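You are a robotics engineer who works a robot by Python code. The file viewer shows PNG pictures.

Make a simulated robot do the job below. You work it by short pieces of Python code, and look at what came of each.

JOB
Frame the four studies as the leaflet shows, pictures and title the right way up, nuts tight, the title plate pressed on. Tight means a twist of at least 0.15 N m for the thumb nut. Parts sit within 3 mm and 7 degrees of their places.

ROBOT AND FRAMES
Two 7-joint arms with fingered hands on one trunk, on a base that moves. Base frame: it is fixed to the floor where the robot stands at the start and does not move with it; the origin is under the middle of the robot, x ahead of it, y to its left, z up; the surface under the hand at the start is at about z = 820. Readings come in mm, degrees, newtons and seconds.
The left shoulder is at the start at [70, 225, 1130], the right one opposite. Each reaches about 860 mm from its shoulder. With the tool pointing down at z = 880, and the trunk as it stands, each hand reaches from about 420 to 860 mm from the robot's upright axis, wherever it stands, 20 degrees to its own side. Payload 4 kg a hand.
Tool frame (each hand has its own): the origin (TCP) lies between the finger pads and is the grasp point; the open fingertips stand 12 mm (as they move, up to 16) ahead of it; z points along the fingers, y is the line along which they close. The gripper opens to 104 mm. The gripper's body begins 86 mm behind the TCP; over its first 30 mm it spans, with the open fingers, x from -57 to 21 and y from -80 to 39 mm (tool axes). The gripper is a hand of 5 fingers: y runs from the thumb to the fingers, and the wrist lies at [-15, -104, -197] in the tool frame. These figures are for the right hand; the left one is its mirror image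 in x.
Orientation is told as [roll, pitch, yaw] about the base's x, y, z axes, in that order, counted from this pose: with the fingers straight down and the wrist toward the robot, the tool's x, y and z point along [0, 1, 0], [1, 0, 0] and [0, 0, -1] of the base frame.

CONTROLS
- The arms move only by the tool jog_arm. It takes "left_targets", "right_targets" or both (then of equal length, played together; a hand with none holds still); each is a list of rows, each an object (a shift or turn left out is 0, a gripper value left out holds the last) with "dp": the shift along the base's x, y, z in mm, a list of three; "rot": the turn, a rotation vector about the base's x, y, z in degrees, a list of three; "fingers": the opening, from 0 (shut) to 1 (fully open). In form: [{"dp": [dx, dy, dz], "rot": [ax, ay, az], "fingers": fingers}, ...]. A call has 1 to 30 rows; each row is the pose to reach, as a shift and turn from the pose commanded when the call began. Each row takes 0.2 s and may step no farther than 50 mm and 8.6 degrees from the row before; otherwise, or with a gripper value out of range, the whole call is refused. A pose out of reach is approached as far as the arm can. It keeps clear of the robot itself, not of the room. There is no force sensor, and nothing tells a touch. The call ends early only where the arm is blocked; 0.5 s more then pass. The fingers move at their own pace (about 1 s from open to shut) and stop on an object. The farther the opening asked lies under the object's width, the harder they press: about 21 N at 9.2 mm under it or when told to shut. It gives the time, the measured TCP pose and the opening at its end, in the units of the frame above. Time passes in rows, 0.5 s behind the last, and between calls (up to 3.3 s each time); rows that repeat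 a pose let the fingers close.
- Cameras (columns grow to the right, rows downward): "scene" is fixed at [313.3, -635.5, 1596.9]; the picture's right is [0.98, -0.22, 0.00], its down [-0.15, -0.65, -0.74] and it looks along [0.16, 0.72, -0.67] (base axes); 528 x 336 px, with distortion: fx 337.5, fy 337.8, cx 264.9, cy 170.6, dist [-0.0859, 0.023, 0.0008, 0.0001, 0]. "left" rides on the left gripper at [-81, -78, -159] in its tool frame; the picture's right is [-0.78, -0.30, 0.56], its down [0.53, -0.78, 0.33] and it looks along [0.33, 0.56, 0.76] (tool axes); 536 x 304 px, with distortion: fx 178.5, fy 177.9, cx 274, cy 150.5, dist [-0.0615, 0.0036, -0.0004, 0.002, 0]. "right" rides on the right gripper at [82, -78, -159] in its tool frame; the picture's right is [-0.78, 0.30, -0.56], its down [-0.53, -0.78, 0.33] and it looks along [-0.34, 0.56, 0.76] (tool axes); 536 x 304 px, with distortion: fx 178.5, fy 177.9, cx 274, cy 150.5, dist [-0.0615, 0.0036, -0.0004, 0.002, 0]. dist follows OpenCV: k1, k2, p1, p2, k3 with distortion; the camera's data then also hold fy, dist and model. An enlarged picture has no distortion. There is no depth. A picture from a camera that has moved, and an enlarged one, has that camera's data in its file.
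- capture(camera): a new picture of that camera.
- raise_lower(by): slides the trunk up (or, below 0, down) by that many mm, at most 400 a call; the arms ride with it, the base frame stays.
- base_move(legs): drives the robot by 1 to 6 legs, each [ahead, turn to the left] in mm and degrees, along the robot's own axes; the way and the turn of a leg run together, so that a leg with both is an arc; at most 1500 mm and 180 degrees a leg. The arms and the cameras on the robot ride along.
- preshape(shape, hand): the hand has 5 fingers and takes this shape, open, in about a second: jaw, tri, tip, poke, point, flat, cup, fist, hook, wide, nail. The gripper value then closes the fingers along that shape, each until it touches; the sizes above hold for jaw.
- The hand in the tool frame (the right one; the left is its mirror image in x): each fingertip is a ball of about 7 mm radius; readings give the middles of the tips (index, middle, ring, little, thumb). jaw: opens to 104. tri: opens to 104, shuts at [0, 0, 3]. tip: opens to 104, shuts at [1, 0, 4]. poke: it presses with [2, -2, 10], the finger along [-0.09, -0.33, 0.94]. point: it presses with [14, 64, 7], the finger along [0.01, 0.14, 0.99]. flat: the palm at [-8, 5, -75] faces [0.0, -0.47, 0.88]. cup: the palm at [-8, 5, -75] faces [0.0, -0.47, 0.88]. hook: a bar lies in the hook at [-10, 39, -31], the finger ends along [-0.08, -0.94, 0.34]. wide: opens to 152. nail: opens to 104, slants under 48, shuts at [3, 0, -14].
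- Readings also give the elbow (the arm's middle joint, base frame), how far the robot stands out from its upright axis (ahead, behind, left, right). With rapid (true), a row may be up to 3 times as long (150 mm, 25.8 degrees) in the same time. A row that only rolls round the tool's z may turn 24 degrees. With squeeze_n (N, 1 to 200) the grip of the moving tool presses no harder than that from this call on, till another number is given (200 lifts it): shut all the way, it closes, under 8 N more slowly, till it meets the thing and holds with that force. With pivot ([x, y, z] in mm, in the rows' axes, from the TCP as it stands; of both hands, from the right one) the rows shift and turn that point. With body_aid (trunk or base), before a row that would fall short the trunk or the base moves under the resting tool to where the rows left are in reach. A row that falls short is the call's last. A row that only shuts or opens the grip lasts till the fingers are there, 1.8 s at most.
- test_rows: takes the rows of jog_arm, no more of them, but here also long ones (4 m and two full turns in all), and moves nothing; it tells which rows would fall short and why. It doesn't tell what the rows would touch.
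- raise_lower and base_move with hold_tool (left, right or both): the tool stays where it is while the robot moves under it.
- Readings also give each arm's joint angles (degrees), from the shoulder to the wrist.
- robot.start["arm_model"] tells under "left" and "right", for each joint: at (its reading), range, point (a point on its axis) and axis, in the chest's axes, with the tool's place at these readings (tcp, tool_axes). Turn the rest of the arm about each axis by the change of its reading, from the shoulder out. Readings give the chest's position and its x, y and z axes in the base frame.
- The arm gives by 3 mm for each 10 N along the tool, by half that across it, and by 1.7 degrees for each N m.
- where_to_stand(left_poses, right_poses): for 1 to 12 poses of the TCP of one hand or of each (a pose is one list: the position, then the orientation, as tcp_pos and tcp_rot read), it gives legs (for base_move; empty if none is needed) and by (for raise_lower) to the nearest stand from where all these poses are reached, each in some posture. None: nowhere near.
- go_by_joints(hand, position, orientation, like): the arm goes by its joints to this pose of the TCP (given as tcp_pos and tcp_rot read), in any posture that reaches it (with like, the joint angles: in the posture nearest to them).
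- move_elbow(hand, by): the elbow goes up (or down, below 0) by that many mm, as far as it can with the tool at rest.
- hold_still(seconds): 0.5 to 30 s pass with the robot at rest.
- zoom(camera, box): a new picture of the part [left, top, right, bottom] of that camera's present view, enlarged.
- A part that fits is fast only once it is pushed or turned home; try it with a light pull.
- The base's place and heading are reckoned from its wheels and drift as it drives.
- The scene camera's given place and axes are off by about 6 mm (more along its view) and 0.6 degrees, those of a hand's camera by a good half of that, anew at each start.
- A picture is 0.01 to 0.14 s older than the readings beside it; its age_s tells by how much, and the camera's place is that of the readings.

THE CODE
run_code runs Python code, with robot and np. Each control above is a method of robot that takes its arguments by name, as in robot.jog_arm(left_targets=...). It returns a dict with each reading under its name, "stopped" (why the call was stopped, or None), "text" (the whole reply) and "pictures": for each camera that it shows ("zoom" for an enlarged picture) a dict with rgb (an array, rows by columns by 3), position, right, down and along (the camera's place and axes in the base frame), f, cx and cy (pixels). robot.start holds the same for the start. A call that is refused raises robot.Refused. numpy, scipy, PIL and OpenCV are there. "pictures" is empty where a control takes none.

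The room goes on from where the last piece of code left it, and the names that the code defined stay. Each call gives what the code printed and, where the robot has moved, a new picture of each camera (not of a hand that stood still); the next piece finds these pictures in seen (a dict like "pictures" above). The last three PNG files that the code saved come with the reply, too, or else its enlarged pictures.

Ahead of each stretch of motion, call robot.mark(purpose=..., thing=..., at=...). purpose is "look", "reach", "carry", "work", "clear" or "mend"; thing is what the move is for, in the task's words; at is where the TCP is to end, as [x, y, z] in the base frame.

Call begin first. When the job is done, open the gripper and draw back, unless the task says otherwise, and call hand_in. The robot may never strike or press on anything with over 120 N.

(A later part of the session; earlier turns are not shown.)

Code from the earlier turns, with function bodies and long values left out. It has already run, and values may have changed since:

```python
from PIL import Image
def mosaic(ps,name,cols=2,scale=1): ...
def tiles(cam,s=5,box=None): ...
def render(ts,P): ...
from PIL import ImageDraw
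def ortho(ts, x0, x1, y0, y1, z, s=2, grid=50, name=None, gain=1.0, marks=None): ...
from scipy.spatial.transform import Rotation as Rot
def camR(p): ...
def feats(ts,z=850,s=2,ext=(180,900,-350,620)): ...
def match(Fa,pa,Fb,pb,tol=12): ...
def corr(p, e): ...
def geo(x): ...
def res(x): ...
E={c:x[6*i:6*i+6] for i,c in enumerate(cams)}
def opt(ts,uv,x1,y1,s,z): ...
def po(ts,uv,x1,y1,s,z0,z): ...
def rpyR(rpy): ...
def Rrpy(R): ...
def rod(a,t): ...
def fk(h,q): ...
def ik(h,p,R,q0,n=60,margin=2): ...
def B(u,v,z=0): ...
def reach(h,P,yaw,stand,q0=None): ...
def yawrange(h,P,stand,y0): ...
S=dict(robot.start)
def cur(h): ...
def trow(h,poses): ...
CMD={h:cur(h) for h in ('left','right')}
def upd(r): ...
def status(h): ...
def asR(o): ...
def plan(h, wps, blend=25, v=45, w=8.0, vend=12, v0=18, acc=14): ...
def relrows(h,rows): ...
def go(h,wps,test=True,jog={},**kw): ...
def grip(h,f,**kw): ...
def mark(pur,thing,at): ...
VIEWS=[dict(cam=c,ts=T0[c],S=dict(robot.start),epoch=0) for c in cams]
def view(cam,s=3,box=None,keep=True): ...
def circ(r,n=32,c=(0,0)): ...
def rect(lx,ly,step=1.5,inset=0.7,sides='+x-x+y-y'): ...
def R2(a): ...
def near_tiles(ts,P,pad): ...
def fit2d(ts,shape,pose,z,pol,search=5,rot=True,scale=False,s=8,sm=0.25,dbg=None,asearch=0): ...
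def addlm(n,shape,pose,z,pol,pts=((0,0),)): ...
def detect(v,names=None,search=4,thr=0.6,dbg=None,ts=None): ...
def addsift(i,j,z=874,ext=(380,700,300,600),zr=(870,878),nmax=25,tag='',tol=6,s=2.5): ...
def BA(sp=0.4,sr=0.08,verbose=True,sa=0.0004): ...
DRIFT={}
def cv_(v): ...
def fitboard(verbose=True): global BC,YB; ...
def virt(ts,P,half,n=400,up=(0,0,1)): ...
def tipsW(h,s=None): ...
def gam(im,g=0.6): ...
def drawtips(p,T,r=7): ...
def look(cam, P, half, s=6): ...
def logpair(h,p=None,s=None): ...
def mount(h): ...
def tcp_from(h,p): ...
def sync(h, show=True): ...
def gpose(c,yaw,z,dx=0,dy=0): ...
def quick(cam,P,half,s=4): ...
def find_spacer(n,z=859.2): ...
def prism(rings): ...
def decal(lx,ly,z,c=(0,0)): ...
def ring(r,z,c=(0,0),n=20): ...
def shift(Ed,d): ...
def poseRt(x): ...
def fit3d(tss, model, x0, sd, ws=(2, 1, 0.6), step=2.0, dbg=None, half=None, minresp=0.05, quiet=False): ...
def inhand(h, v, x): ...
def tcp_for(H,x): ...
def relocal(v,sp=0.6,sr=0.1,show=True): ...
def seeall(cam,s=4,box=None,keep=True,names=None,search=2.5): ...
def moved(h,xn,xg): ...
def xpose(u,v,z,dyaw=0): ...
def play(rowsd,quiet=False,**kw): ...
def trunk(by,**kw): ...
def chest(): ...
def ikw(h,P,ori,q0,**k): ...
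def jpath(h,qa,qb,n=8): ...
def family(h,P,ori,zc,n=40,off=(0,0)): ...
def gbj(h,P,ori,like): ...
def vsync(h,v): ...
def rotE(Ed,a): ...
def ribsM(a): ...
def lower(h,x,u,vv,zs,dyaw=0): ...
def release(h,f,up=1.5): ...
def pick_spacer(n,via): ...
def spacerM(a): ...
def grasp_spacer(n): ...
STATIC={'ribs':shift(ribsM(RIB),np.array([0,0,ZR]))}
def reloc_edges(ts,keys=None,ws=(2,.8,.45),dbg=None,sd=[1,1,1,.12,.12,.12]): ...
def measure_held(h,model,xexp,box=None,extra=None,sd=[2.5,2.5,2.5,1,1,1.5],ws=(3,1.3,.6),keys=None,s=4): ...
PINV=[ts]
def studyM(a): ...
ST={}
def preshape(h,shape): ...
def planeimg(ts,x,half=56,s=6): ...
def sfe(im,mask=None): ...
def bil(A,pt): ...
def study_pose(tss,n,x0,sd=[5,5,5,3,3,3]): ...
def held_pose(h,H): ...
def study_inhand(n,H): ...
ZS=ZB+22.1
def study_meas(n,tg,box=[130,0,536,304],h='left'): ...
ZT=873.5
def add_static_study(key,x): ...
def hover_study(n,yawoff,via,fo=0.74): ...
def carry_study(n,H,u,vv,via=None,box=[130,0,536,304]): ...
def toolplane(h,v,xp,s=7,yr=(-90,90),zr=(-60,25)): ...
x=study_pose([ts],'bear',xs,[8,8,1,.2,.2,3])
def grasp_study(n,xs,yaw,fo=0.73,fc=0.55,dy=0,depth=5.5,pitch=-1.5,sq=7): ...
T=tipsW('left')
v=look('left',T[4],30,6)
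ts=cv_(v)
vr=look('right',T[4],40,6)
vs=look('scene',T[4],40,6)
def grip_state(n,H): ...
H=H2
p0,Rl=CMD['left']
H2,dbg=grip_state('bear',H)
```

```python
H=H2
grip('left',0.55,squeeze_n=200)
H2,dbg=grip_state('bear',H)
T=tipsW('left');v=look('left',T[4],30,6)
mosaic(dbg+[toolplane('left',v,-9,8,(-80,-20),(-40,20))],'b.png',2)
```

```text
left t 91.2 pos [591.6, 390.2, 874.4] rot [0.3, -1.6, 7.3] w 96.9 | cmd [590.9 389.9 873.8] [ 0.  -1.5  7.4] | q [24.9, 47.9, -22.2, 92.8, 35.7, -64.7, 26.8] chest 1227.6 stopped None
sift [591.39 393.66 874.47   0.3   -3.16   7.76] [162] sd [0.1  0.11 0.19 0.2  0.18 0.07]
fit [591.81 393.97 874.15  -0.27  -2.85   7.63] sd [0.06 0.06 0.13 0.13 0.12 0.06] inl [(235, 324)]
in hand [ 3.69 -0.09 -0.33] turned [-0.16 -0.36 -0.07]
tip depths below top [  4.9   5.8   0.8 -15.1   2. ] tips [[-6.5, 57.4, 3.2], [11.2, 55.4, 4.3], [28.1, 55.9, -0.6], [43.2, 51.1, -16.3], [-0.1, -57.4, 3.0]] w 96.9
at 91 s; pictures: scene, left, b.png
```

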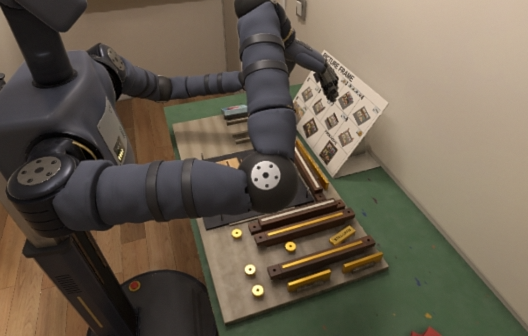

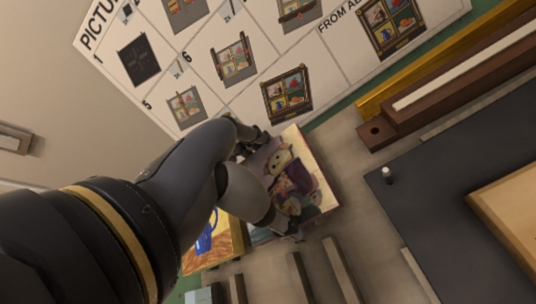

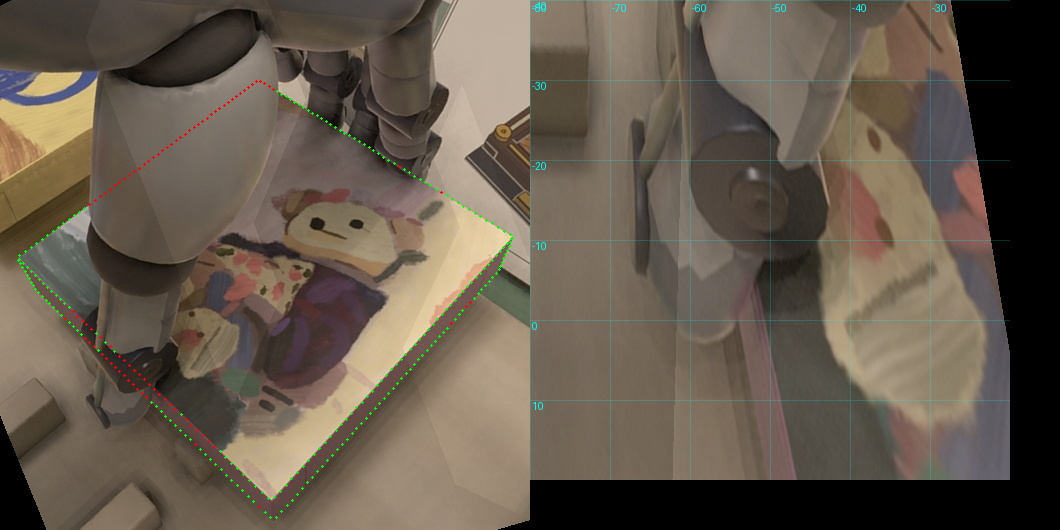

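```python
p0,Rl=CMD['left'];mark('mend','bear study',p0-[0,0,5.5])
play({'left':[(p0-[0,0,3],Rl,0.55),(p0-[0,0,5.5],Rl,0.55)]},quiet=True)
preshape('left','wide')
v,ts=quick('left',ST['bear'][:3],85);x=study_pose([ts],'bear',ST['bear'],[8,8,2,2,2,3]);print((x-ST['bear'][:6]).round(2))
a0=toolplane('left',look('left',tipsW('left')[4],35,6),-9,6,(-100,-20),(-60,20))
sync('left')
ori=[0,-1,x[5]];G=gpose(x,x[5],(x[2]+872.3)/2-3.5,3)
play({'left':[(G,asR(ori),0.85),(G,asR(ori),0.73)]});print(S['left_fingertips'])
a1=toolplane('left',look('left',tipsW('left')[4],35,6),-9,6,(-100,-20),(-60,20))
a2=toolplane('left',VIEWS[3],-9,6,(-100,-20),(-60,20))
mosaic([a0,a1,a2],'b.png',3)
```

```text
wide 110.2 [[-5.8, 67.8, -2.8], [11.4, 64.4, 0.3], [28.4, 65.4, -4.2], [41.9, 60.0, -21.3], [0.0, -68.6, -3.9]]
sift [590.32 393.04 873.42   0.12   0.11   7.82] [199] sd [0.11 0.12 0.22 0.19 0.17 0.07]
[-0.62 -0.39  1.13  0.12  0.11  0.45]
sync left [-0.05  0.24  1.06] [0.37 0.06 0.03] cam-tcp [-0.33 -1.48  0.77]
left t 94.7 pos [591.4, 391.3, 868.8] rot [-0.1, -1.4, 8.1] w 112.4 | cmd [590.7 390.1 869.4] [ 0.  -1.   7.8] | q [24.4, 47.6, -22.1, 92.2, 35.4, -63.9, 27.2] chest 1228.0 stopped None
[[-5.5, 62.1, 1.1], [11.1, 63.0, 2.6], [26.9, 63.4, -1.0], [42.9, 60.9, -22.8], [0.1, -63.6, 0.3]]
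at 95 s; pictures: scene, left, b.png
```

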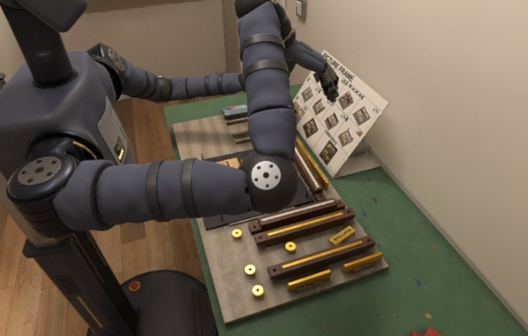

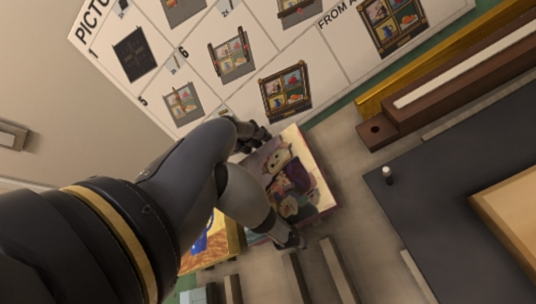

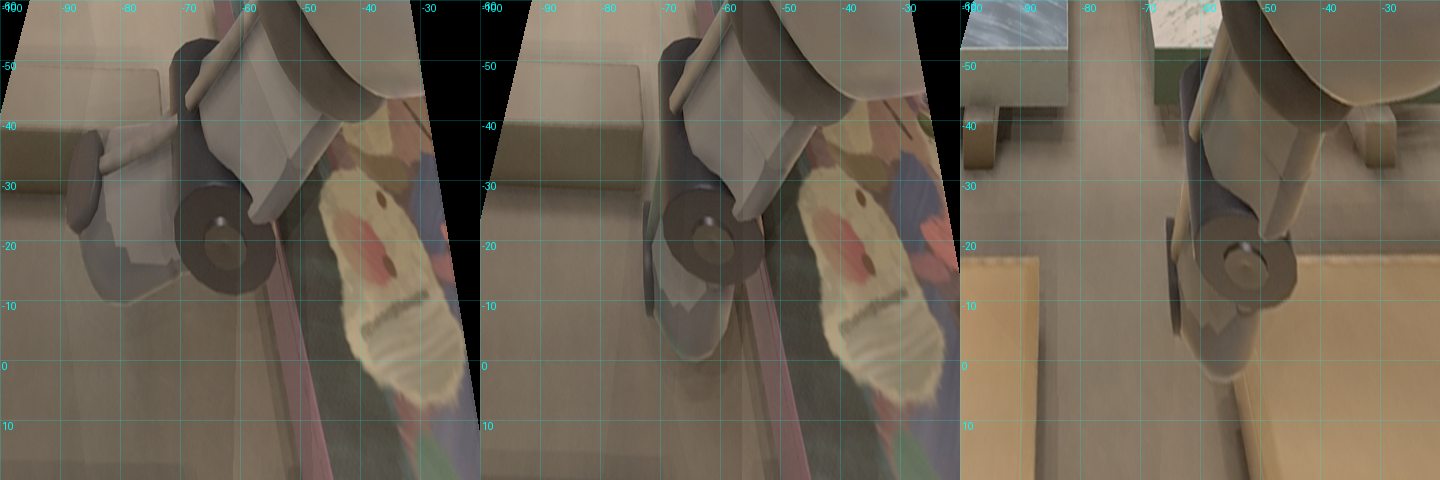

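```python
p0,Rl=CMD['left'];p0=p0+[0,0,1.5]
mark('reach','bear study',p0)
play({'left':[(p0,Rl,0.73),(p0,Rl,0.55)]})
H=(np.array([3,-1,-3.]),Rl.T@poseRt([0,0,0,0,0,x[5]])[0]);H,dbg=grip_state('bear',H)
a0=toolplane('left',look('left',tipsW('left')[4],35,6),-9,6,(-100,-20),(-60,20))
mark('carry','bear study',tcp_for(H,xpose(60,60,ZT))[0])
play({'left':[(p0+[0,0,2],Rl,0.55),(p0+[0,0,4],Rl,0.55)]})
H2,dbg=grip_state('bear',H)
a1=toolplane('left',look('left',tipsW('left')[4],35,6),-9,6,(-100,-20),(-60,20))
mosaic([a0,a1]+dbg,'b.png',3)
```

```text
left t 95.9 pos [592.2, 390.1, 872.3] rot [-0.2, -1.4, 8.1] w 95.1 | cmd [590.7 390.1 870.9] [ 0.  -1.   7.8] | q [24.7, 47.7, -22.0, 92.3, 35.7, -64.3, 27.1] chest 1228.0 stopped None
sift [592.35 393.03 872.07   0.1   -0.01   8.83] [204] sd [0.1  0.11 0.2  0.18 0.16 0.06]
fit [592.75 393.39 871.73  -0.3    0.16   8.72] sd [0.06 0.06 0.14 0.13 0.12 0.06] inl [(239, 324)]
in hand [ 3.35  0.81 -0.74] turned [ 0.54 -0.   -0.68]
tip depths below top [  1.    3.6  -0.4 -16.5   5.5] tips [[-5.9, 56.8, 1.8], [11.3, 55.4, 4.3], [27.9, 55.5, 0.3], [43.3, 51.7, -15.9], [-0.6, -56.0, 3.2]] w 95.1
left t 96.8 pos [591.8, 390.5, 872.1] rot [-0.2, -1.1, 8.0] w 95.8 | cmd [590.7 390.1 874.9] [ 0.  -1.   7.8] | q [24.9, 47.8, -22.0, 92.6, 35.9, -64.9, 27.2] chest 1228.0 stopped None
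sift [590.46 393.57 873.43   1.12  -0.99   8.09] [189] sd [0.12 0.12 0.23 0.22 0.19 0.07]
fit [590.78 393.83 873.32   0.69  -0.63   8.02] sd [0.06 0.06 0.14 0.13 0.12 0.06] inl [(227, 324)]
in hand [3.29 0.41 0.47] turned [-1.08  0.89  0.57]
tip depths below top [  2.    3.5  -0.2 -15.1   3.1] tips [[-6.0, 55.8, 3.1], [11.3, 55.4, 4.3], [27.5, 56.3, 0.3], [42.7, 49.1, -14.8], [-0.6, -56.0, 3.2]] w 95.8
at 97 s; pictures: scene, left, b.png
```

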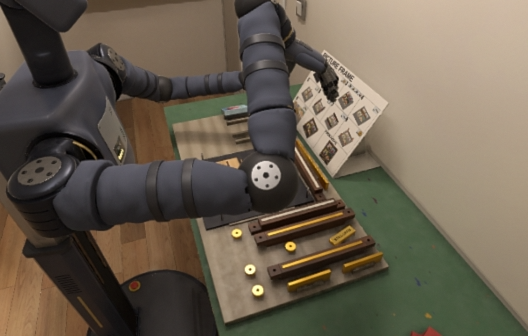

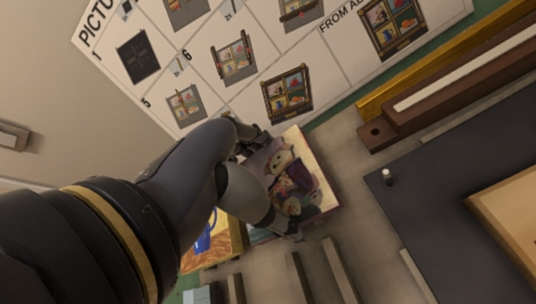

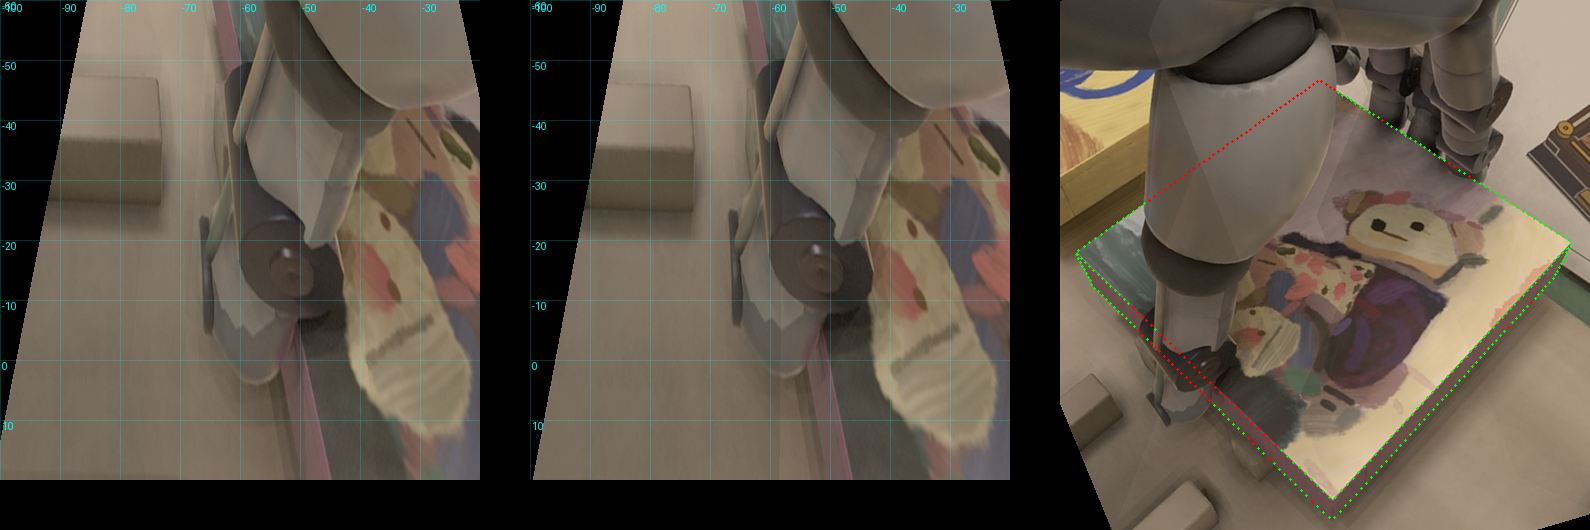

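```python
def tcp_ts(h,ts):
    q=ts[0];t,R=mount(h);Rc=R@Rot.from_rotvec(np.radians(E[h][3:])).as_matrix();tc=t+R@E[h][:3]
    Rt=camR(q)@Rc.T;return q['position']-Rt@tc,Rt
def toolplane2(h,ts,xp,s=7,yr=(-90,90),zr=(-60,25)):
    p,R=tcp_ts(h,ts);ys=np.arange(yr[0],yr[1],1/s);zs=np.arange(zr[0],zr[1],1/s)
    Z,Y=np.meshgrid(zs,ys,indexing='ij');P=np.stack([0*Y+xp,Y,Z],-1)@R.T+p
    I=Image.fromarray(gam(render(ts,P),.5));D=ImageDraw.Draw(I,'RGBA')
    for y in range(yr[0],yr[1],10): D.line([((y-yr[0])*s,0),((y-yr[0])*s,I.height)],fill=(0,255,255,50));D.text(((y-yr[0])*s+2,2),str(y),fill=(0,255,255,255))
    for z in range(zr[0],zr[1],10): D.line([(0,(z-zr[0])*s),(I.width,(z-zr[0])*s)],fill=(0,255,255,50));D.text((2,(z-zr[0])*s),str(z),fill=(0,255,255,255))
    return np.array(I)
v,ts=quick('left',CMD['left'][0],85,6)
mosaic([toolplane2('left',t_,xp,9,yr,(-45,15)) for t_ in (PINV[0],ts) for xp,yr in((-9.5,(-80,0)),(-13.5,(10,90)))],'a.png',2)
```

```text
at 97 s; pictures: a.png
```

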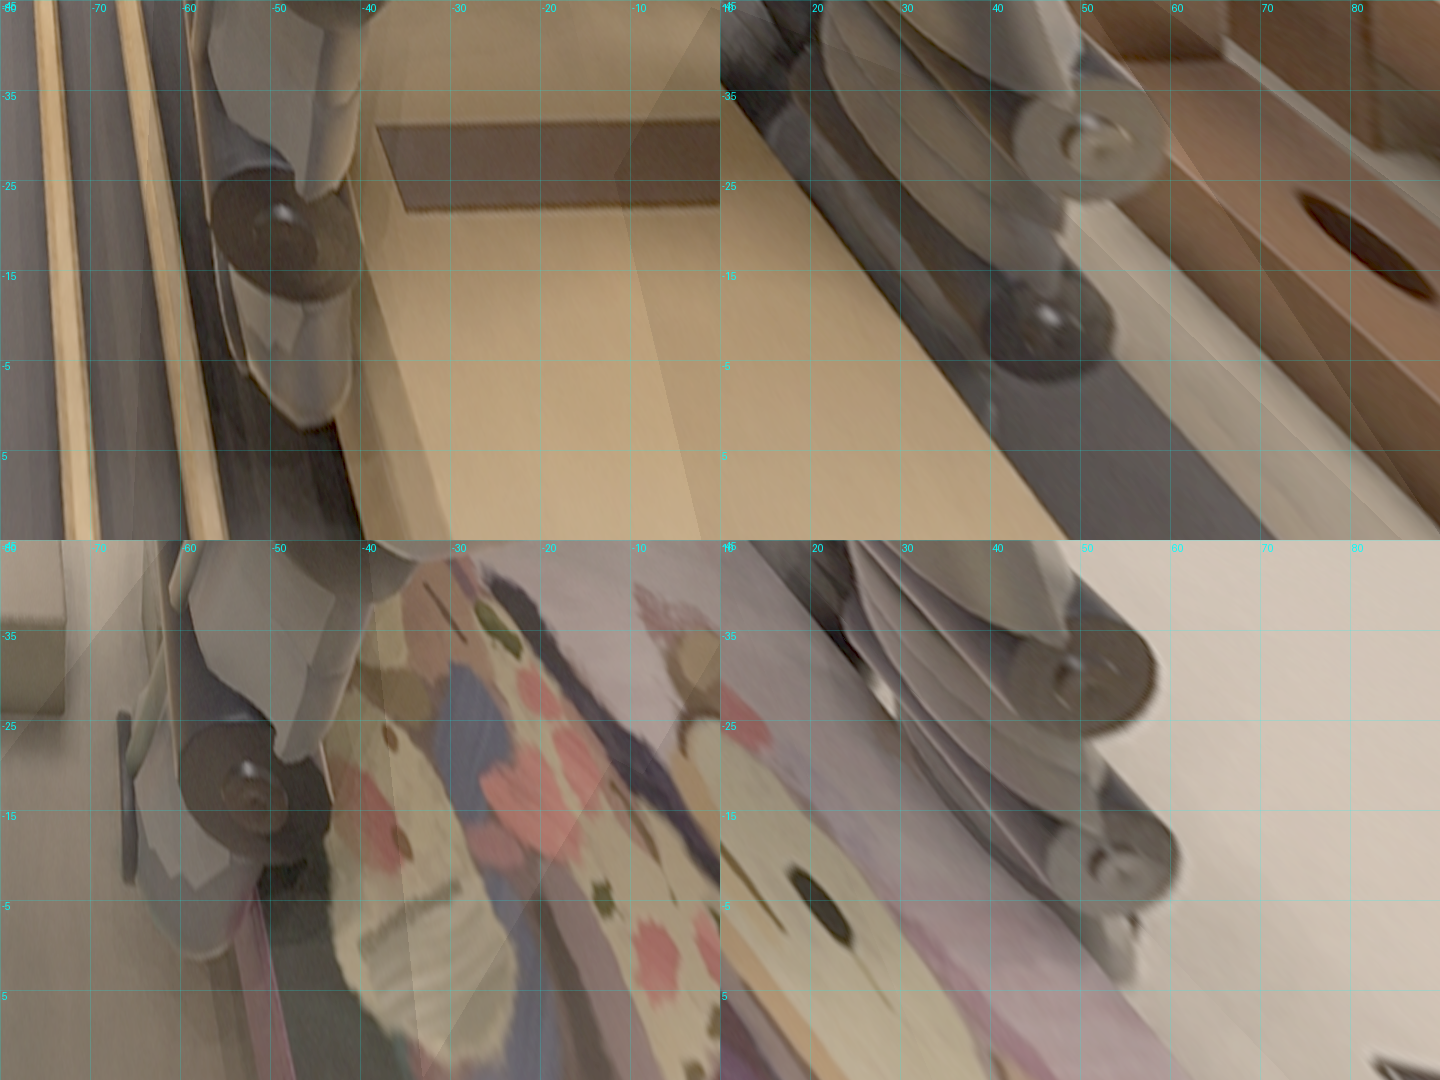

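```python
def thumbpic():
    v=look('left',tipsW('left')[4],30,6);return toolplane2('left',cv_(v),-9.5,8,(-80,-30),(-40,15))
p0,Rl=CMD['left'];xs=np.r_[591.3,393.4,872.4,0,0,8.2]
ori=[0,-2,8.2];G=gpose(xs,8.2,872.4-5,3,0.5)
mark('mend','bear study',G)
play({'left':[(p0-[0,0,4],Rl,0.55),(p0-[0,0,4],Rl,0.97),(G,asR(ori),0.97),(G,asR(ori),0.74)]});print(S['left_fingertips'])
a0=thumbpic()
grip('left',0.55,squeeze_n=6)
H=(np.array([3,-1,-4.]),asR(ori).T@poseRt(xs)[0]);H,dbg=grip_state('bear',H);a1=thumbpic()
p0,Rl=CMD['left'];mark('carry','bear study',tcp_for(H,xpose(60,60,ZT))[0])
play({'left':[(p0+[0,0,2.5],Rl,0.55),(p0+[0,0,5],Rl,0.55)]})
H2,dbg=grip_state('bear',H);a2=thumbpic()
mosaic([a0,a1,a2],'b.png',3)
```

```text
left t 99.9 pos [592.3, 390.4, 866.6] rot [-0.2, -2.2, 7.9] w 112.2 | cmd [591.2 390.4 867.4] [ 0.  -2.   8.2] | q [23.8, 47.6, -21.9, 92.4, 34.8, -63.0, 27.5] chest 1228.0 stopped None
[[-6.4, 58.7, 1.6], [10.4, 60.6, 1.7], [27.4, 63.3, -1.8], [41.6, 59.6, -19.6], [0.0, -57.2, 0.8]]
left t 101.0 pos [591.1, 391.6, 867.3] rot [-0.2, -2.2, 7.9] w 96.6 | cmd [591.2 390.4 867.4] [ 0.  -2.   8.2] | q [23.8, 47.6, -21.9, 92.4, 34.9, -63.1, 27.4] chest 1228.0 stopped None
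sift [590.34 392.63 871.78   0.09   0.06   9.29] [185] sd [0.12 0.12 0.22 0.2  0.18 0.07]
fit [590.61 392.84 871.74  -0.31   0.29   9.21] sd [0.06 0.06 0.14 0.13 0.11 0.06] inl [(243, 327)]
in hand [ 2.91 -0.39 -4.78] turned [ 0.3   0.01 -1.25]
tip depths below top [  5.4   6.5   2.8 -12.9   8.8] tips [[-5.7, 58.4, 3.0], [11.4, 56.8, 4.0], [27.7, 55.8, 0.3], [42.4, 50.1, -15.6], [-0.7, -58.6, 1.7]] w 96.6
left t 101.9 pos [591.7, 390.0, 873.2] rot [-0.1, -2.2, 8.0] w 97.6 | cmd [591.2 390.4 872.4] [ 0.  -2.   8.2] | q [24.1, 47.7, -21.8, 92.9, 35.0, -63.7, 27.6] chest 1228.0 stopped None
sift [591.47 391.48 875.12   4.06   0.4    9.59] [198] sd [0.1  0.1  0.18 0.18 0.16 0.07]
fit [591.95 392.02 874.6    3.98   0.48   9.53] sd [0.06 0.07 0.14 0.16 0.12 0.07] inl [(181, 264)]
in hand [ 2.8   0.09 -2.93] turned [ 0.48  4.22 -0.1 ]
tip depths below top [  2.5   4.8   2.3 -12.2   6.2] tips [[-5.7, 58.4, 3.0], [11.4, 56.8, 4.0], [27.7, 55.8, 0.3], [42.4, 50.1, -15.6], [-0.1, -58.5, 0.7]] w 97.6
at 102 s; pictures: scene, b.png
```

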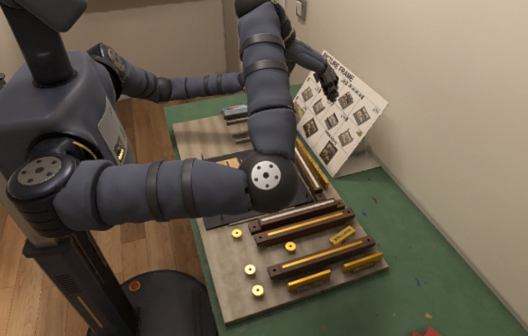

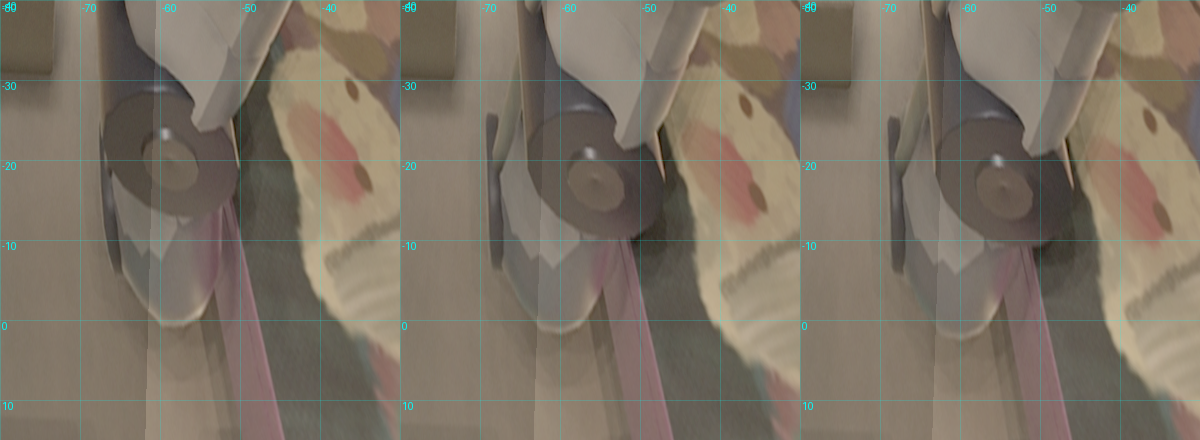

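```python
p0,Rl=CMD['left'];xs=np.r_[591.0,392.8,872.4,0,0,9.2]
ori=[0,-1,9.0];G=gpose(xs,9.0,872.4-4,2.5,0)
mark('mend','bear study',G)
play({'left':[(p0-[0,0,4.5],Rl,0.55),(p0-[0,0,4.5],Rl,1.0),(G,asR(ori),1.0)]},squeeze_n=200);print(S['left_fingertips'])
a0=toolplane2('left',cv_(look('left',tipsW('left')[4],35,6)),-9.5,5,(-100,-20),(-60,28))
grip('left',0.55)
H=(np.array([3,-1,-3.]),asR(ori).T@poseRt(xs)[0]);H,dbg=grip_state('bear',H);a1=thumbpic()
p0,Rl=CMD['left'];mark('carry','bear study',tcp_for(H,xpose(60,60,ZT))[0])
play({'left':[(p0+[0,0,2.5],Rl,0.55),(p0+[0,0,5],Rl,0.55)]})
H2,dbg=grip_state('bear',H);a2=thumbpic()
mosaic([a0,a1,a2],'b.png',3)
```

```text
left t 104.0 pos [591.4, 390.4, 867.4] rot [-0.2, -0.9, 8.7] w 150.9 | cmd [591.4 390.3 868.4] [-0. -1.  9.] | q [24.7, 47.1, -22.1, 91.9, 34.9, -64.7, 27.9] chest 1228.0 stopped None
[[-6.2, 83.3, -14.2], [11.2, 82.7, -12.5], [26.9, 83.4, -17.3], [43.2, 73.4, -33.0], [0.4, -83.8, -15.3]]
left t 105.7 pos [592.0, 390.0, 868.7] rot [-0.2, -0.9, 8.7] w 99.3 | cmd [591.4 390.3 868.4] [-0. -1.  9.] | q [24.8, 47.2, -22.1, 91.8, 35.1, -64.8, 27.8] chest 1228.0 stopped None
sift [586.47 391.97 872.74   0.09   0.18  10.23] [194] sd [0.1  0.11 0.21 0.19 0.18 0.07]
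fit [586.91 392.34 872.55  -0.44   0.37  10.16] sd [0.06 0.06 0.14 0.13 0.11 0.05] inl [(232, 324)]
in hand [ 2.84 -3.99 -4.33] turned [ 0.19 -0.2  -1.13]
tip depths below top [  6.9   7.4   2.9 -10.8   7. ] tips [[-5.5, 50.9, 3.7], [11.7, 50.8, 4.2], [28.5, 51.2, -0.2], [43.4, 47.4, -13.9], [-0.4, -61.2, 1.5]] w 99.3
left t 106.6 pos [592.5, 390.8, 873.0] rot [-0.2, -1.0, 8.7] w 89.2 | cmd [591.4 390.3 873.4] [-0. -1.  9.] | q [25.0, 47.4, -21.9, 92.3, 35.3, -65.3, 27.9] chest 1228.0 stopped None
sift [587.05 393.2  875.64  -0.64  -0.53   9.11] [172] sd [0.11 0.12 0.22 0.21 0.19 0.07]
fit [587.47 393.5  875.46  -1.04  -0.33   8.97] sd [0.06 0.06 0.15 0.14 0.11 0.06] inl [(238, 324)]
in hand [ 3.52 -4.31 -3.81] turned [-0.59 -0.6   1.18]
tip depths below top [  7.    7.3   3.6 -11.3   5.2] tips [[-5.5, 50.9, 3.7], [11.7, 50.8, 4.2], [26.6, 50.7, 0.7], [42.9, 46.0, -14.0], [1.1, -60.9, 0.8]] w 89.2
at 107 s; pictures: scene, left, b.png
```

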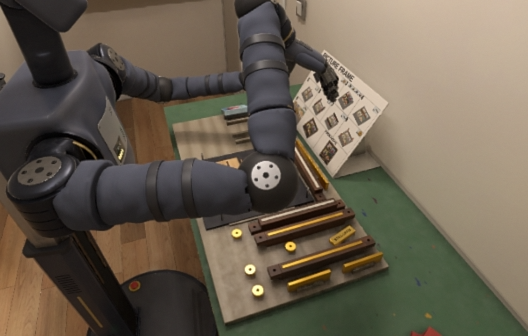

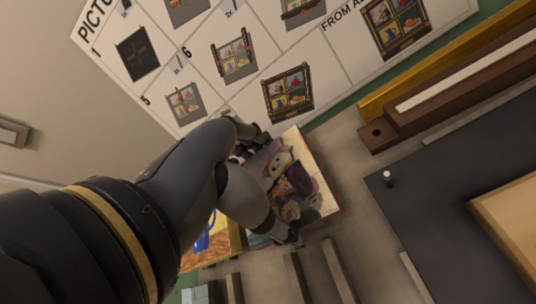

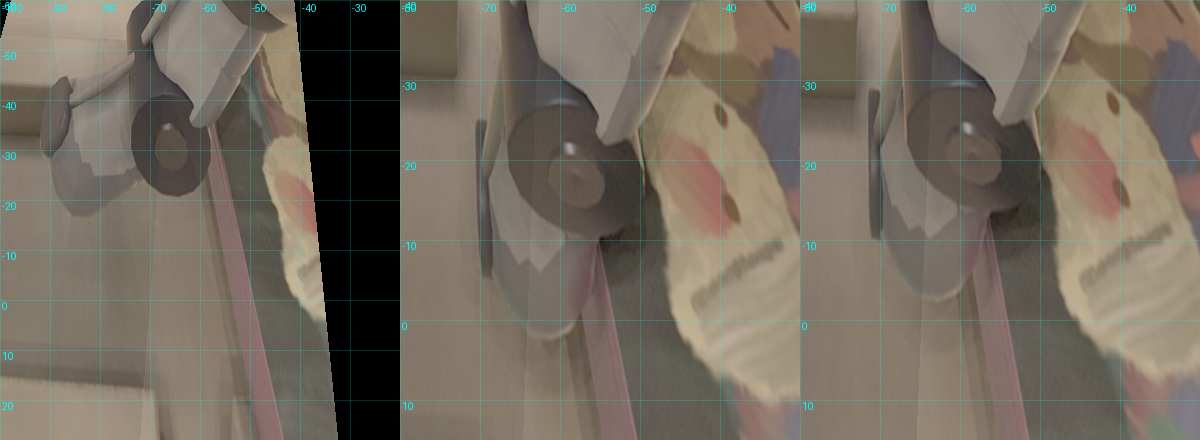

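```python
H=H2;p0,Rl=CMD['left']
play({'left':[(p0+[0,0,3],Rl,0.55),(p0+[0,0,7],Rl,0.55)]})
H2,dbg=grip_state('bear',H);mosaic(dbg,'b.png',1,.7)
```

```text
left t 107.4 pos [591.3, 391.6, 878.9] rot [-0.2, -1.0, 8.7] w 89.2 | cmd [591.4 390.3 880.4] [-0. -1.  9.] | q [25.3, 47.8, -21.6, 93.0, 35.7, -66.2, 27.9] chest 1228.0 stopped None
sift [587.07 392.31 883.62  -0.56  -0.76   9.49] [181] sd [0.1  0.11 0.2  0.19 0.17 0.07]
fit [587.45 392.61 883.43  -0.97  -0.56   9.36] sd [0.06 0.06 0.14 0.13 0.12 0.06] inl [(230, 324)]
in hand [ 3.36 -3.88 -3.75] turned [-0.16  0.2  -0.49]
tip depths below top [  7.1   7.3   2.8 -11.1   5.2] tips [[-5.5, 50.9, 3.7], [11.0, 52.0, 4.1], [27.4, 52.0, -0.3], [42.9, 46.0, -14.0], [1.0, -61.6, 1.0]] w 89.2
at 107 s; pictures: scene, left, b.png
```

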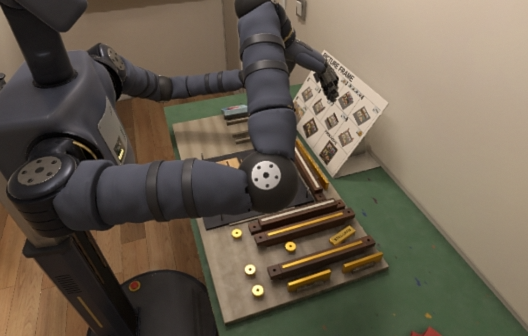

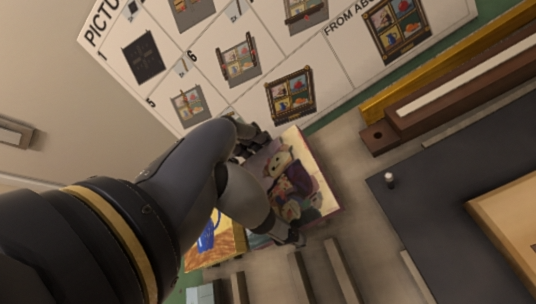

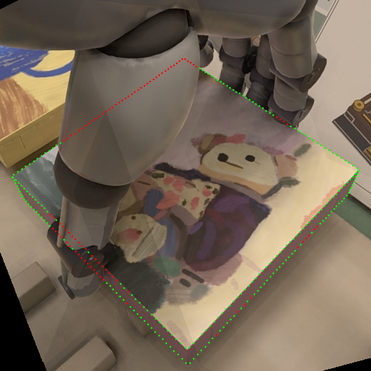

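```python
H=H2
def study_meas(n,tg,box=[130,0,536,304],h='left'):
    v=view(h,4,box,keep=False);ts=reloc_edges(cv_(v));dbg=[]
    try: x=study_pose([ts],n,tg)
    except Exception as e:
        print('study not found');mosaic([gam(virt(ts,tg[:3],90,500)['rgb'])],'a.png',1);return None
    x2=fit3d([ts],studyM,x,[1,1,1,.5,.5,.5],ws=(1,.5),dbg=dbg,quiet=True);x=(x+x2)/2;print('off',(x-tg).round(2));mosaic(dbg,'a.png',1,.7);return x
STATIC.pop('spTL')
p0=CMD['left'][0];tg=xpose(60,60,ZS+23);P,Rt=tcp_for(H,tg);print(P,Rrpy(Rt))
go('left',[(p0+[0,0,42],None,None),(P+[0,0,34],Rt,None),(P,Rt,None,16)],blend=10,v0=10,v=32,acc=10)
x=study_meas('bear',tg) if S['left_grip_width']>86 else None
```

```text
[498.67347675 207.34115868 887.54520154] [ 0.61347628 -0.44884189  6.67591132]
left t 110.3 pos [500.2, 208.4, 887.1] rot [0.4, -0.6, 6.9] w 89.8 | cmd [498.7 207.3 887.5] [ 0.6 -0.4  6.7] | q [22.0, 37.7, -34.3, 120.1, 16.7, -87.8, 49.5] chest 1227.8 stopped None
board seen off by [-0.21  0.1   0.88 -0.08  0.05  0.06]
sift [495.53 210.13 890.55  -0.33  -0.29   7.33] [197] sd [0.1  0.11 0.2  0.19 0.18 0.07]
off [ 1.25  0.02 -0.71 -0.57 -0.15 -0.03]
at 110 s; pictures: scene, left, a.png
```

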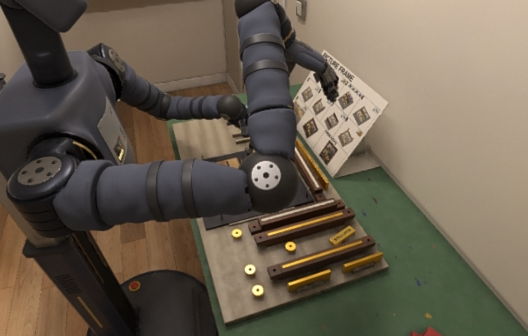

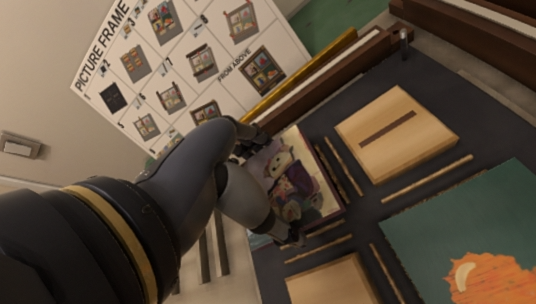

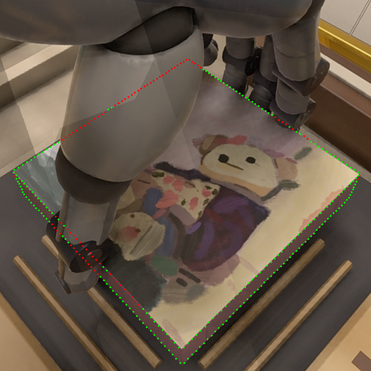

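```python
mark('work','bear study',moved('left',x,xpose(60.2,59.3,ZT))[0])
lower('left',x,60.2,59.3,[887,882,876,ZT-3])
x=study_meas('bear',xpose(60,60,ZT))
```

```text
left t 111.6 pos [496.8, 206.4, 868.6] rot [0.9, -0.6, 6.8] w 89.0 | cmd [497.7 206.7 867.4] [ 1.2 -0.3  6.7] | q [20.2, 37.3, -35.5, 118.7, 14.3, -85.4, 50.0] chest 1227.8 stopped None
board seen off by [-0.27 -0.07  0.64  0.02  0.14 -0.04]
sift [493.85 208.39 872.41   0.08  -0.07   7.8 ] [213] sd [0.08 0.09 0.16 0.17 0.15 0.07]
off [-0.41 -1.68 -1.16 -0.09 -0.02  0.43]
at 112 s; pictures: scene, left, a.png
```

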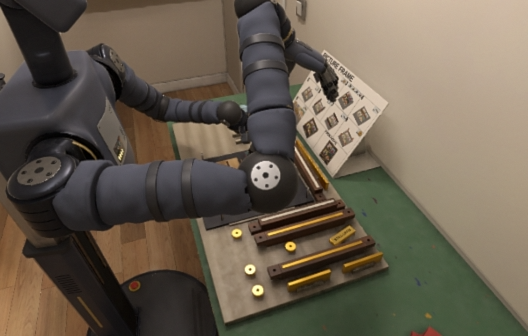

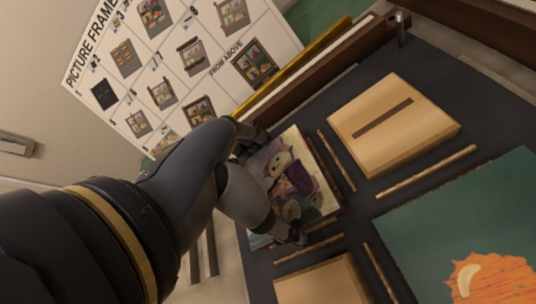

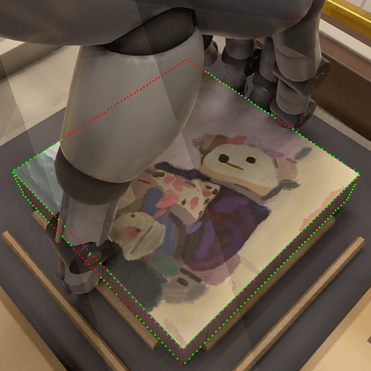

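```python
for zc,off in ((1228,(0,0)),(1150,(0,0)),(1228,(70,0)),(1170,(50,0))):
    print(zc,off)
    for n,P,y in [('jug-83',(569,521,868),-82.7),('jug97',(581,523,868),97.3),('BL97',B(-55,60,870),97.3),('BL-83',B(-65,60,870),-82.7),('apple',(450,550,862),[-25,0,4.3]),('TR7',B(60,-63,870),7.3)]:
        f=[a for a in family('left',P,y,zc,14,off) if a[1][1]<95]
        f.sort(key=lambda a:-a[0])
        print(' ',n,[(int(a[0]),a[1].round(0).astype(int).tolist(),a[2].round(0).tolist()) for a in f[:1]])
print(S['left_joint angles'],S['right_tcp_pos'])
```

```text
1228 (0, 0)
  jug-83 []
  jug97 [(27, [73, 50, -92, 62, 53, -87, 117], [288.0, 464.0, 1162.0])]
  BL97 []
  BL-83 [(23, [85, 68, -117, 121, 98, -33, -44], [209.0, 524.0, 1207.0])]
  apple [(53, [-12, 61, 16, 76, 98, -57, -20], [56.0, 516.0, 1072.0])]
  TR7 [(30, [63, 33, -89, 111, 27, -84, 89], [327.0, 389.0, 1100.0])]
1150 (0, 0)
  jug-83 []
  jug97 [(23, [53, 1, 38, 69, -63, -90, 52], [344.0, 241.0, 966.0])]
  BL97 []
  BL-83 [(17, [62, 73, -75, 127, 98, -53, -37], [172.0, 535.0, 1101.0])]
  apple [(49, [-17, 65, 26, 83, 97, -63, -11], [49.0, 528.0, 1019.0])]
  TR7 [(19, [63, 33, -76, 117, 33, -95, 82], [329.0, 388.0, 1026.0])]
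1228 (70, 0)
  jug-83 [(27, [57, 60, -63, 42, 117, -87, -108], [295.0, 502.0, 1138.0])]
  jug97 [(27, [77, 62, -101, 83, 55, -88, 127], [308.0, 507.0, 1187.0])]
  BL97 [(13, [86, 28, -121, 128, 79, -101, -159], [437.0, 366.0, 1198.0])]
  BL-83 [(10, [84, 76, -121, 133, 83, -31, -34], [235.0, 541.0, 1207.0])]
  apple [(31, [-10, 38, 45, 85, 73, -83, -24], [110.0, 437.0, 977.0])]
  TR7 [(20, [64, 35, -96, 124, 24, -91, 100], [393.0, 398.0, 1104.0])]
1170 (50, 0)
  jug-83 [(26, [74, 61, -85, 41, 127, -89, -107], [291.0, 504.0, 1124.0])]
  jug97 [(20, [45, -2, 40, 82, -61, -91, 46], [366.0, 224.0, 949.0])]
  BL97 [(9, [96, 30, -118, 130, 89, -102, -163], [415.0, 373.0, 1192.0])]
  BL-83 [(9, [54, 79, -75, 135, 91, -48, -35], [190.0, 545.0, 1125.0])]
  apple [(43, [-23, 54, 39, 88, 90, -70, -14], [63.0, 500.0, 996.0])]
  TR7 [(11, [10, -8, -23, 125, -22, -103, 19], [195.0, 171.0, 853.0])]
[20.2, 37.3, -35.5, 118.7, 14.3, -85.4, 50.0] [530.0, -18.6, 1230.5]
at 112 s; pictures: none, as the robot has not moved
```

```python
p0,Rl=CMD['left'];mark('clear','bear study',p0+[0,0,55])
p1=p0+[0,1.8,2]
play({'left':[(p1,Rl,0.55),(p1,Rl,0.72)]},quiet=True)
go('left',[(p1+[0,0,56],None,None)],vend=20)
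xs=ST['jug'];yaw=xs[5]-90;G=gpose(xs,yaw,868.4,4)
mark('reach','jug study',G)
r=robot.base_move(legs=[[60,0]]);upd(r);print(S['robot x, y, heading'],r['stopped']);EPOCH=1
for h in CMD: CMD[h]=(CMD[h][0]+[60,0,0],CMD[h][1]);sync(h)
ori=[0,-1,yaw]
r=go('left',[(G+[0,0,50],ori,1.0),(G+[0,0,25],ori,1.0,25)],blend=10)
print(S['left_fingertips']);sync('left')
vr=seeall('right',5,[0,60,300,304]);BA(verbose=False);print(DRIFT);xb=fitboard();
v,ts=quick('left',xs[:3],90);x=study_pose([ts],'jug',xs,[8,8,1,.2,.2,3]);print((x-xs[:6]).round(2))
tr=reloc_edges(cv_(vr))
xx=study_pose([tr],'bear',xpose(60,60,ZT),[3,3,.5,.1,.1,2]);print((xx-xpose(60,60,ZT)).round(2));add_static_study('stTL',xx)
mosaic([drawtips(virt(ts,G+[0,0,20],100,530),tipsW('left'))],'a.png',1)
```

```text
left t 114.4 pos [499.5, 209.9, 924.8] rot [0.8, -0.5, 6.9] w 111.1 | cmd [497.7 208.5 925.4] [ 1.2 -0.3  6.7] | q [26.1, 38.0, -33.3, 123.2, 20.0, -94.0, 49.2] chest 1228.0 stopped None
[60.5, 1.1, 0.1] None
sync left [ 3.17  0.45 -0.49] [-0.23 -0.    0.09] cam-tcp [ 0.53 -1.1   1.04]
sync right [ 0.79 -0.05 -0.02] [ 0.01  0.04 -0.04] cam-tcp [-1.88 -0.36  0.54]
left t 119.2 pos [570.6, 520.4, 892.5] rot [0.1, -1.0, -82.7] w 152.2 | cmd [571.  521.9 893.4] [  0.   -1.  -82.6] | q [49.0, 53.2, -27.6, 40.9, 91.1, -99.9, -104.9] chest 1227.0 stopped None
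[[-7.4, 81.9, -14.8], [11.7, 83.3, -14.0], [27.9, 82.4, -17.3], [45.3, 76.2, -34.5], [0.0, -83.3, -14.4]]
sync left [-0.35 -1.12 -0.1 ] [ 0.05 -0.09 -0.16] cam-tcp [0.03 0.57 1.14]
relocal right 10 pts e [-0.14  0.09  0.42  0.01 -0.01  0.05] res med 0.10 max 0.74
{1: array([ 0.61986137, -0.2492561 , -0.04348887])}
board [441.89  143.049   7.308   0.999] max res 0.16
sift [575.02 522.32 872.89  -0.1   -0.18   7.3 ] [195] sd [0.08 0.09 0.18 0.14 0.13 0.05]
[ 0.08 -0.11  1.2  -0.1  -0.18 -0.1 ]
board seen off by [-0.45  0.51 -0.32 -0.01 -0.05 -0.05]
sift [494.32 209.43 872.63  -0.02   0.04   7.73] [553] sd [0.02 0.07 0.23 0.08 0.09 0.03]
[-0.09 -0.75 -0.87 -0.02  0.04  0.42]
at 119 s; pictures: scene, right, left, a.png
```

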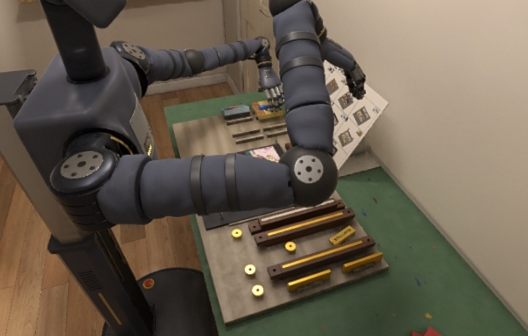

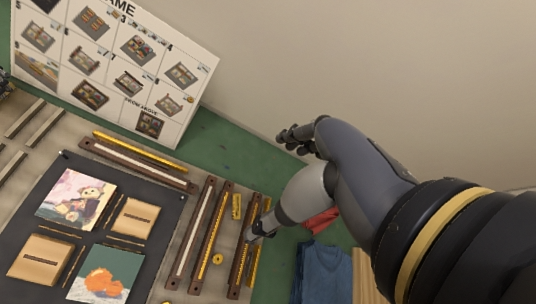

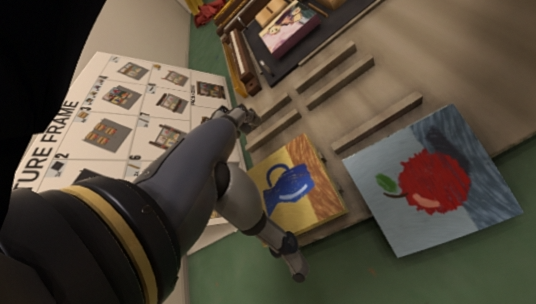

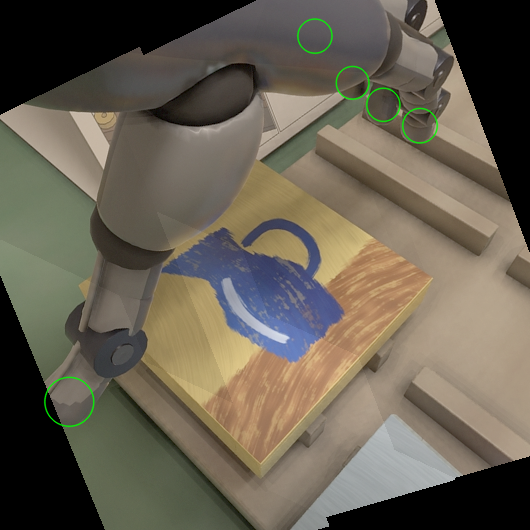

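```python
def grasp_study2(n,xs,ori,G):
    go('left',[(G,ori,1.0,14)])
    if abs(S['left_tcp_pos'][2]-G[2])>3.2: print('not down');return None,None
    grip('left',0.55)
    H=(np.array([3,-4,-4.]),asR(ori).T@poseRt(xs)[0]);H,dbg=grip_state(n,H)
    p0,Rl=CMD['left'];up=poseRt(xs)[0][:,2]
    play({'left':[(p0+up*2.5,Rl,0.55),(p0+up*5.5,Rl,0.55)]})
    H2,dbg=grip_state(n,H);mosaic(dbg+[thumbpic()],'b.png',2)
    return H,H2
ori=[0,-1,x[5]-90];G=gpose(x,x[5]-90,872.6-4,3.5)
H1,H=grasp_study2('jug',x,ori,G)
```

```text
left t 120.0 pos [571.2, 522.2, 869.1] rot [0.0, -0.9, -82.7] w 152.2 | cmd [571.6 521.9 868.6] [  0.   -1.  -82.7] | q [49.4, 51.0, -28.3, 35.8, 89.5, -98.2, -108.7] chest 1227.0 stopped None
left t 121.9 pos [571.7, 522.8, 869.8] rot [0.1, -0.7, -82.8] w 88.4 | cmd [571.6 521.9 868.6] [  0.   -1.  -82.7] | q [49.4, 51.1, -28.3, 36.0, 89.5, -98.2, -108.6] chest 1227.0 stopped None
sift [573.94 526.77 872.33  -0.64  -0.14   7.7 ] [156] sd [0.12 0.14 0.27 0.22 0.22 0.07]
fit [574.07 527.14 872.17  -0.57   0.05   7.51] sd [0.05 0.05 0.13 0.12 0.12 0.05] inl [(246, 324)]
in hand [ 2.42 -3.99 -3.41] turned [-0.88 -0.22 -0.22]
tip depths below top [  9.    7.5   3.5 -10.3   4.3] tips [[-5.9, 50.3, 5.6], [11.7, 52.2, 4.1], [26.7, 52.0, 0.1], [42.3, 46.9, -13.7], [-1.4, -59.4, 0.9]] w 88.4
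left t 122.7 pos [571.4, 523.0, 873.3] rot [-0.1, -1.1, -82.8] w 89.5 | cmd [571.5 521.9 874.1] [  0.   -1.  -82.7] | q [50.0, 51.1, -28.2, 35.7, 89.6, -99.0, -108.5] chest 1227.0 stopped None
sift [575.74 527.34 877.18  -1.51   0.13   6.9 ] [157] sd [0.11 0.15 0.27 0.21 0.22 0.08]
fit [575.83 527.8  877.16  -1.35   0.27   6.73] sd [0.05 0.05 0.13 0.12 0.12 0.05] inl [(243, 324)]
in hand [ 2.93 -4.35 -2.99] turned [-0.16 -0.09  0.76]
tip depths below top [  8.7   7.2   3.2 -11.4   3. ] tips [[-5.9, 50.3, 5.6], [11.7, 52.2, 4.1], [26.7, 52.0, 0.1], [43.5, 45.6, -14.4], [0.9, -61.0, 0.1]] w 89.5
at 123 s; pictures: scene, left, b.png
```

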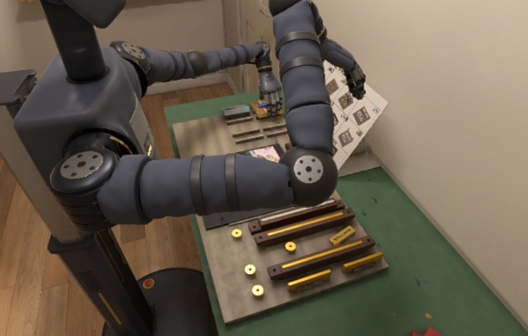

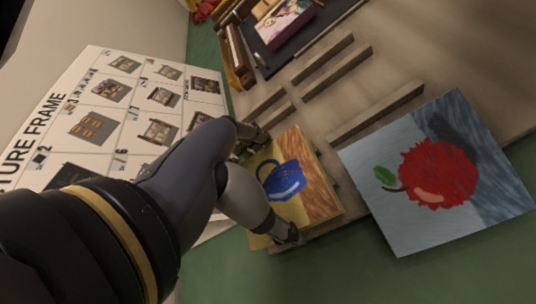

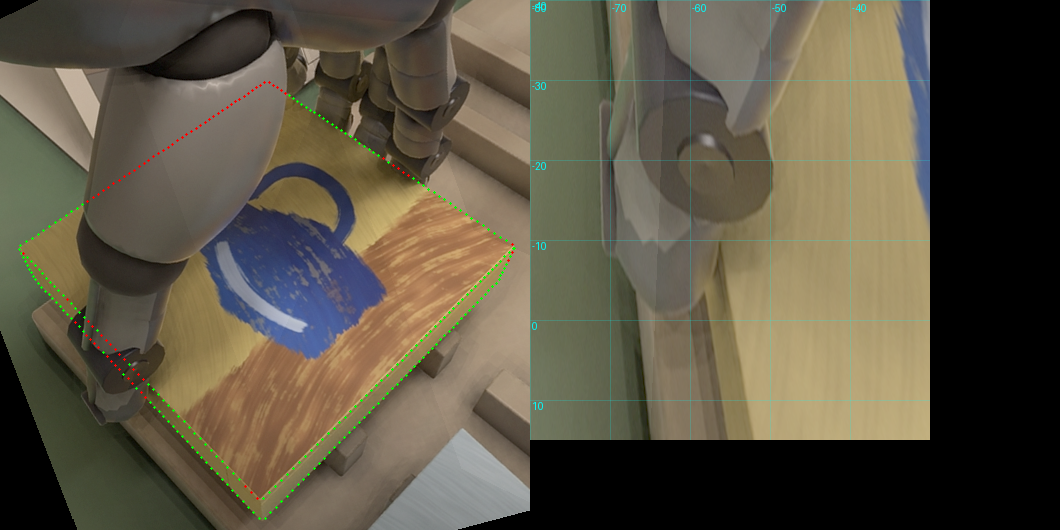

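```python
STATIC.pop('spBL');BC=xb[:2].copy();YB=xb[2]
p0=CMD['left'][0];tg=xpose(-60,60,ZS+23);P,Rt=tcp_for(H,tg);print(P,Rrpy(Rt))
mark('carry','jug study',P-[0,0,18])
wps=[(p0+[0,0,46],None,None),(P+[8,15,30],Rt,None),(P,Rt,None,16)]
t=robot.test_rows(left_targets=relrows('left',plan('left',wps+[(P-[0,0,30],Rt,None)],blend=10,v0=10,v=34,acc=10)[:30]))['text'];print(t)
if 'every row' in t:
    go('left',wps,blend=10,v0=10,v=34,acc=10)
    x=study_meas('jug',tg) if S['left_grip_width']>86 else None
```

```text
[372.43889836 190.22887612 888.29349813] [  0.13012553   0.13521123 -82.14896121]
every row is in reach
left fingertips at the last pose, as now bent (base frame): [[374.0, 140.0, 855.0], [391.0, 141.0, 855.0], [406.0, 144.0, 859.0], [421.0, 152.0, 873.0], [365.0, 252.0, 858.0]]
left t 126.3 pos [372.4, 190.3, 889.2] rot [0.1, -0.2, -82.2] w 89.5 | cmd [372.4 190.2 888.3] [  0.1   0.1 -82.1] | q [3.9, 65.4, -26.0, 133.6, 79.5, -61.6, -37.8] chest 1226.9 stopped None
board seen off by [-0.02  0.59  0.47  0.03  0.02 -0.12]
sift [375.47 195.25 891.83  -0.48   0.08   8.01] [148] sd [0.13 0.16 0.31 0.25 0.27 0.09]
off [ 0.79  0.48  0.51 -0.42  0.24  0.6 ]
at 126 s; pictures: scene, left, a.png
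```

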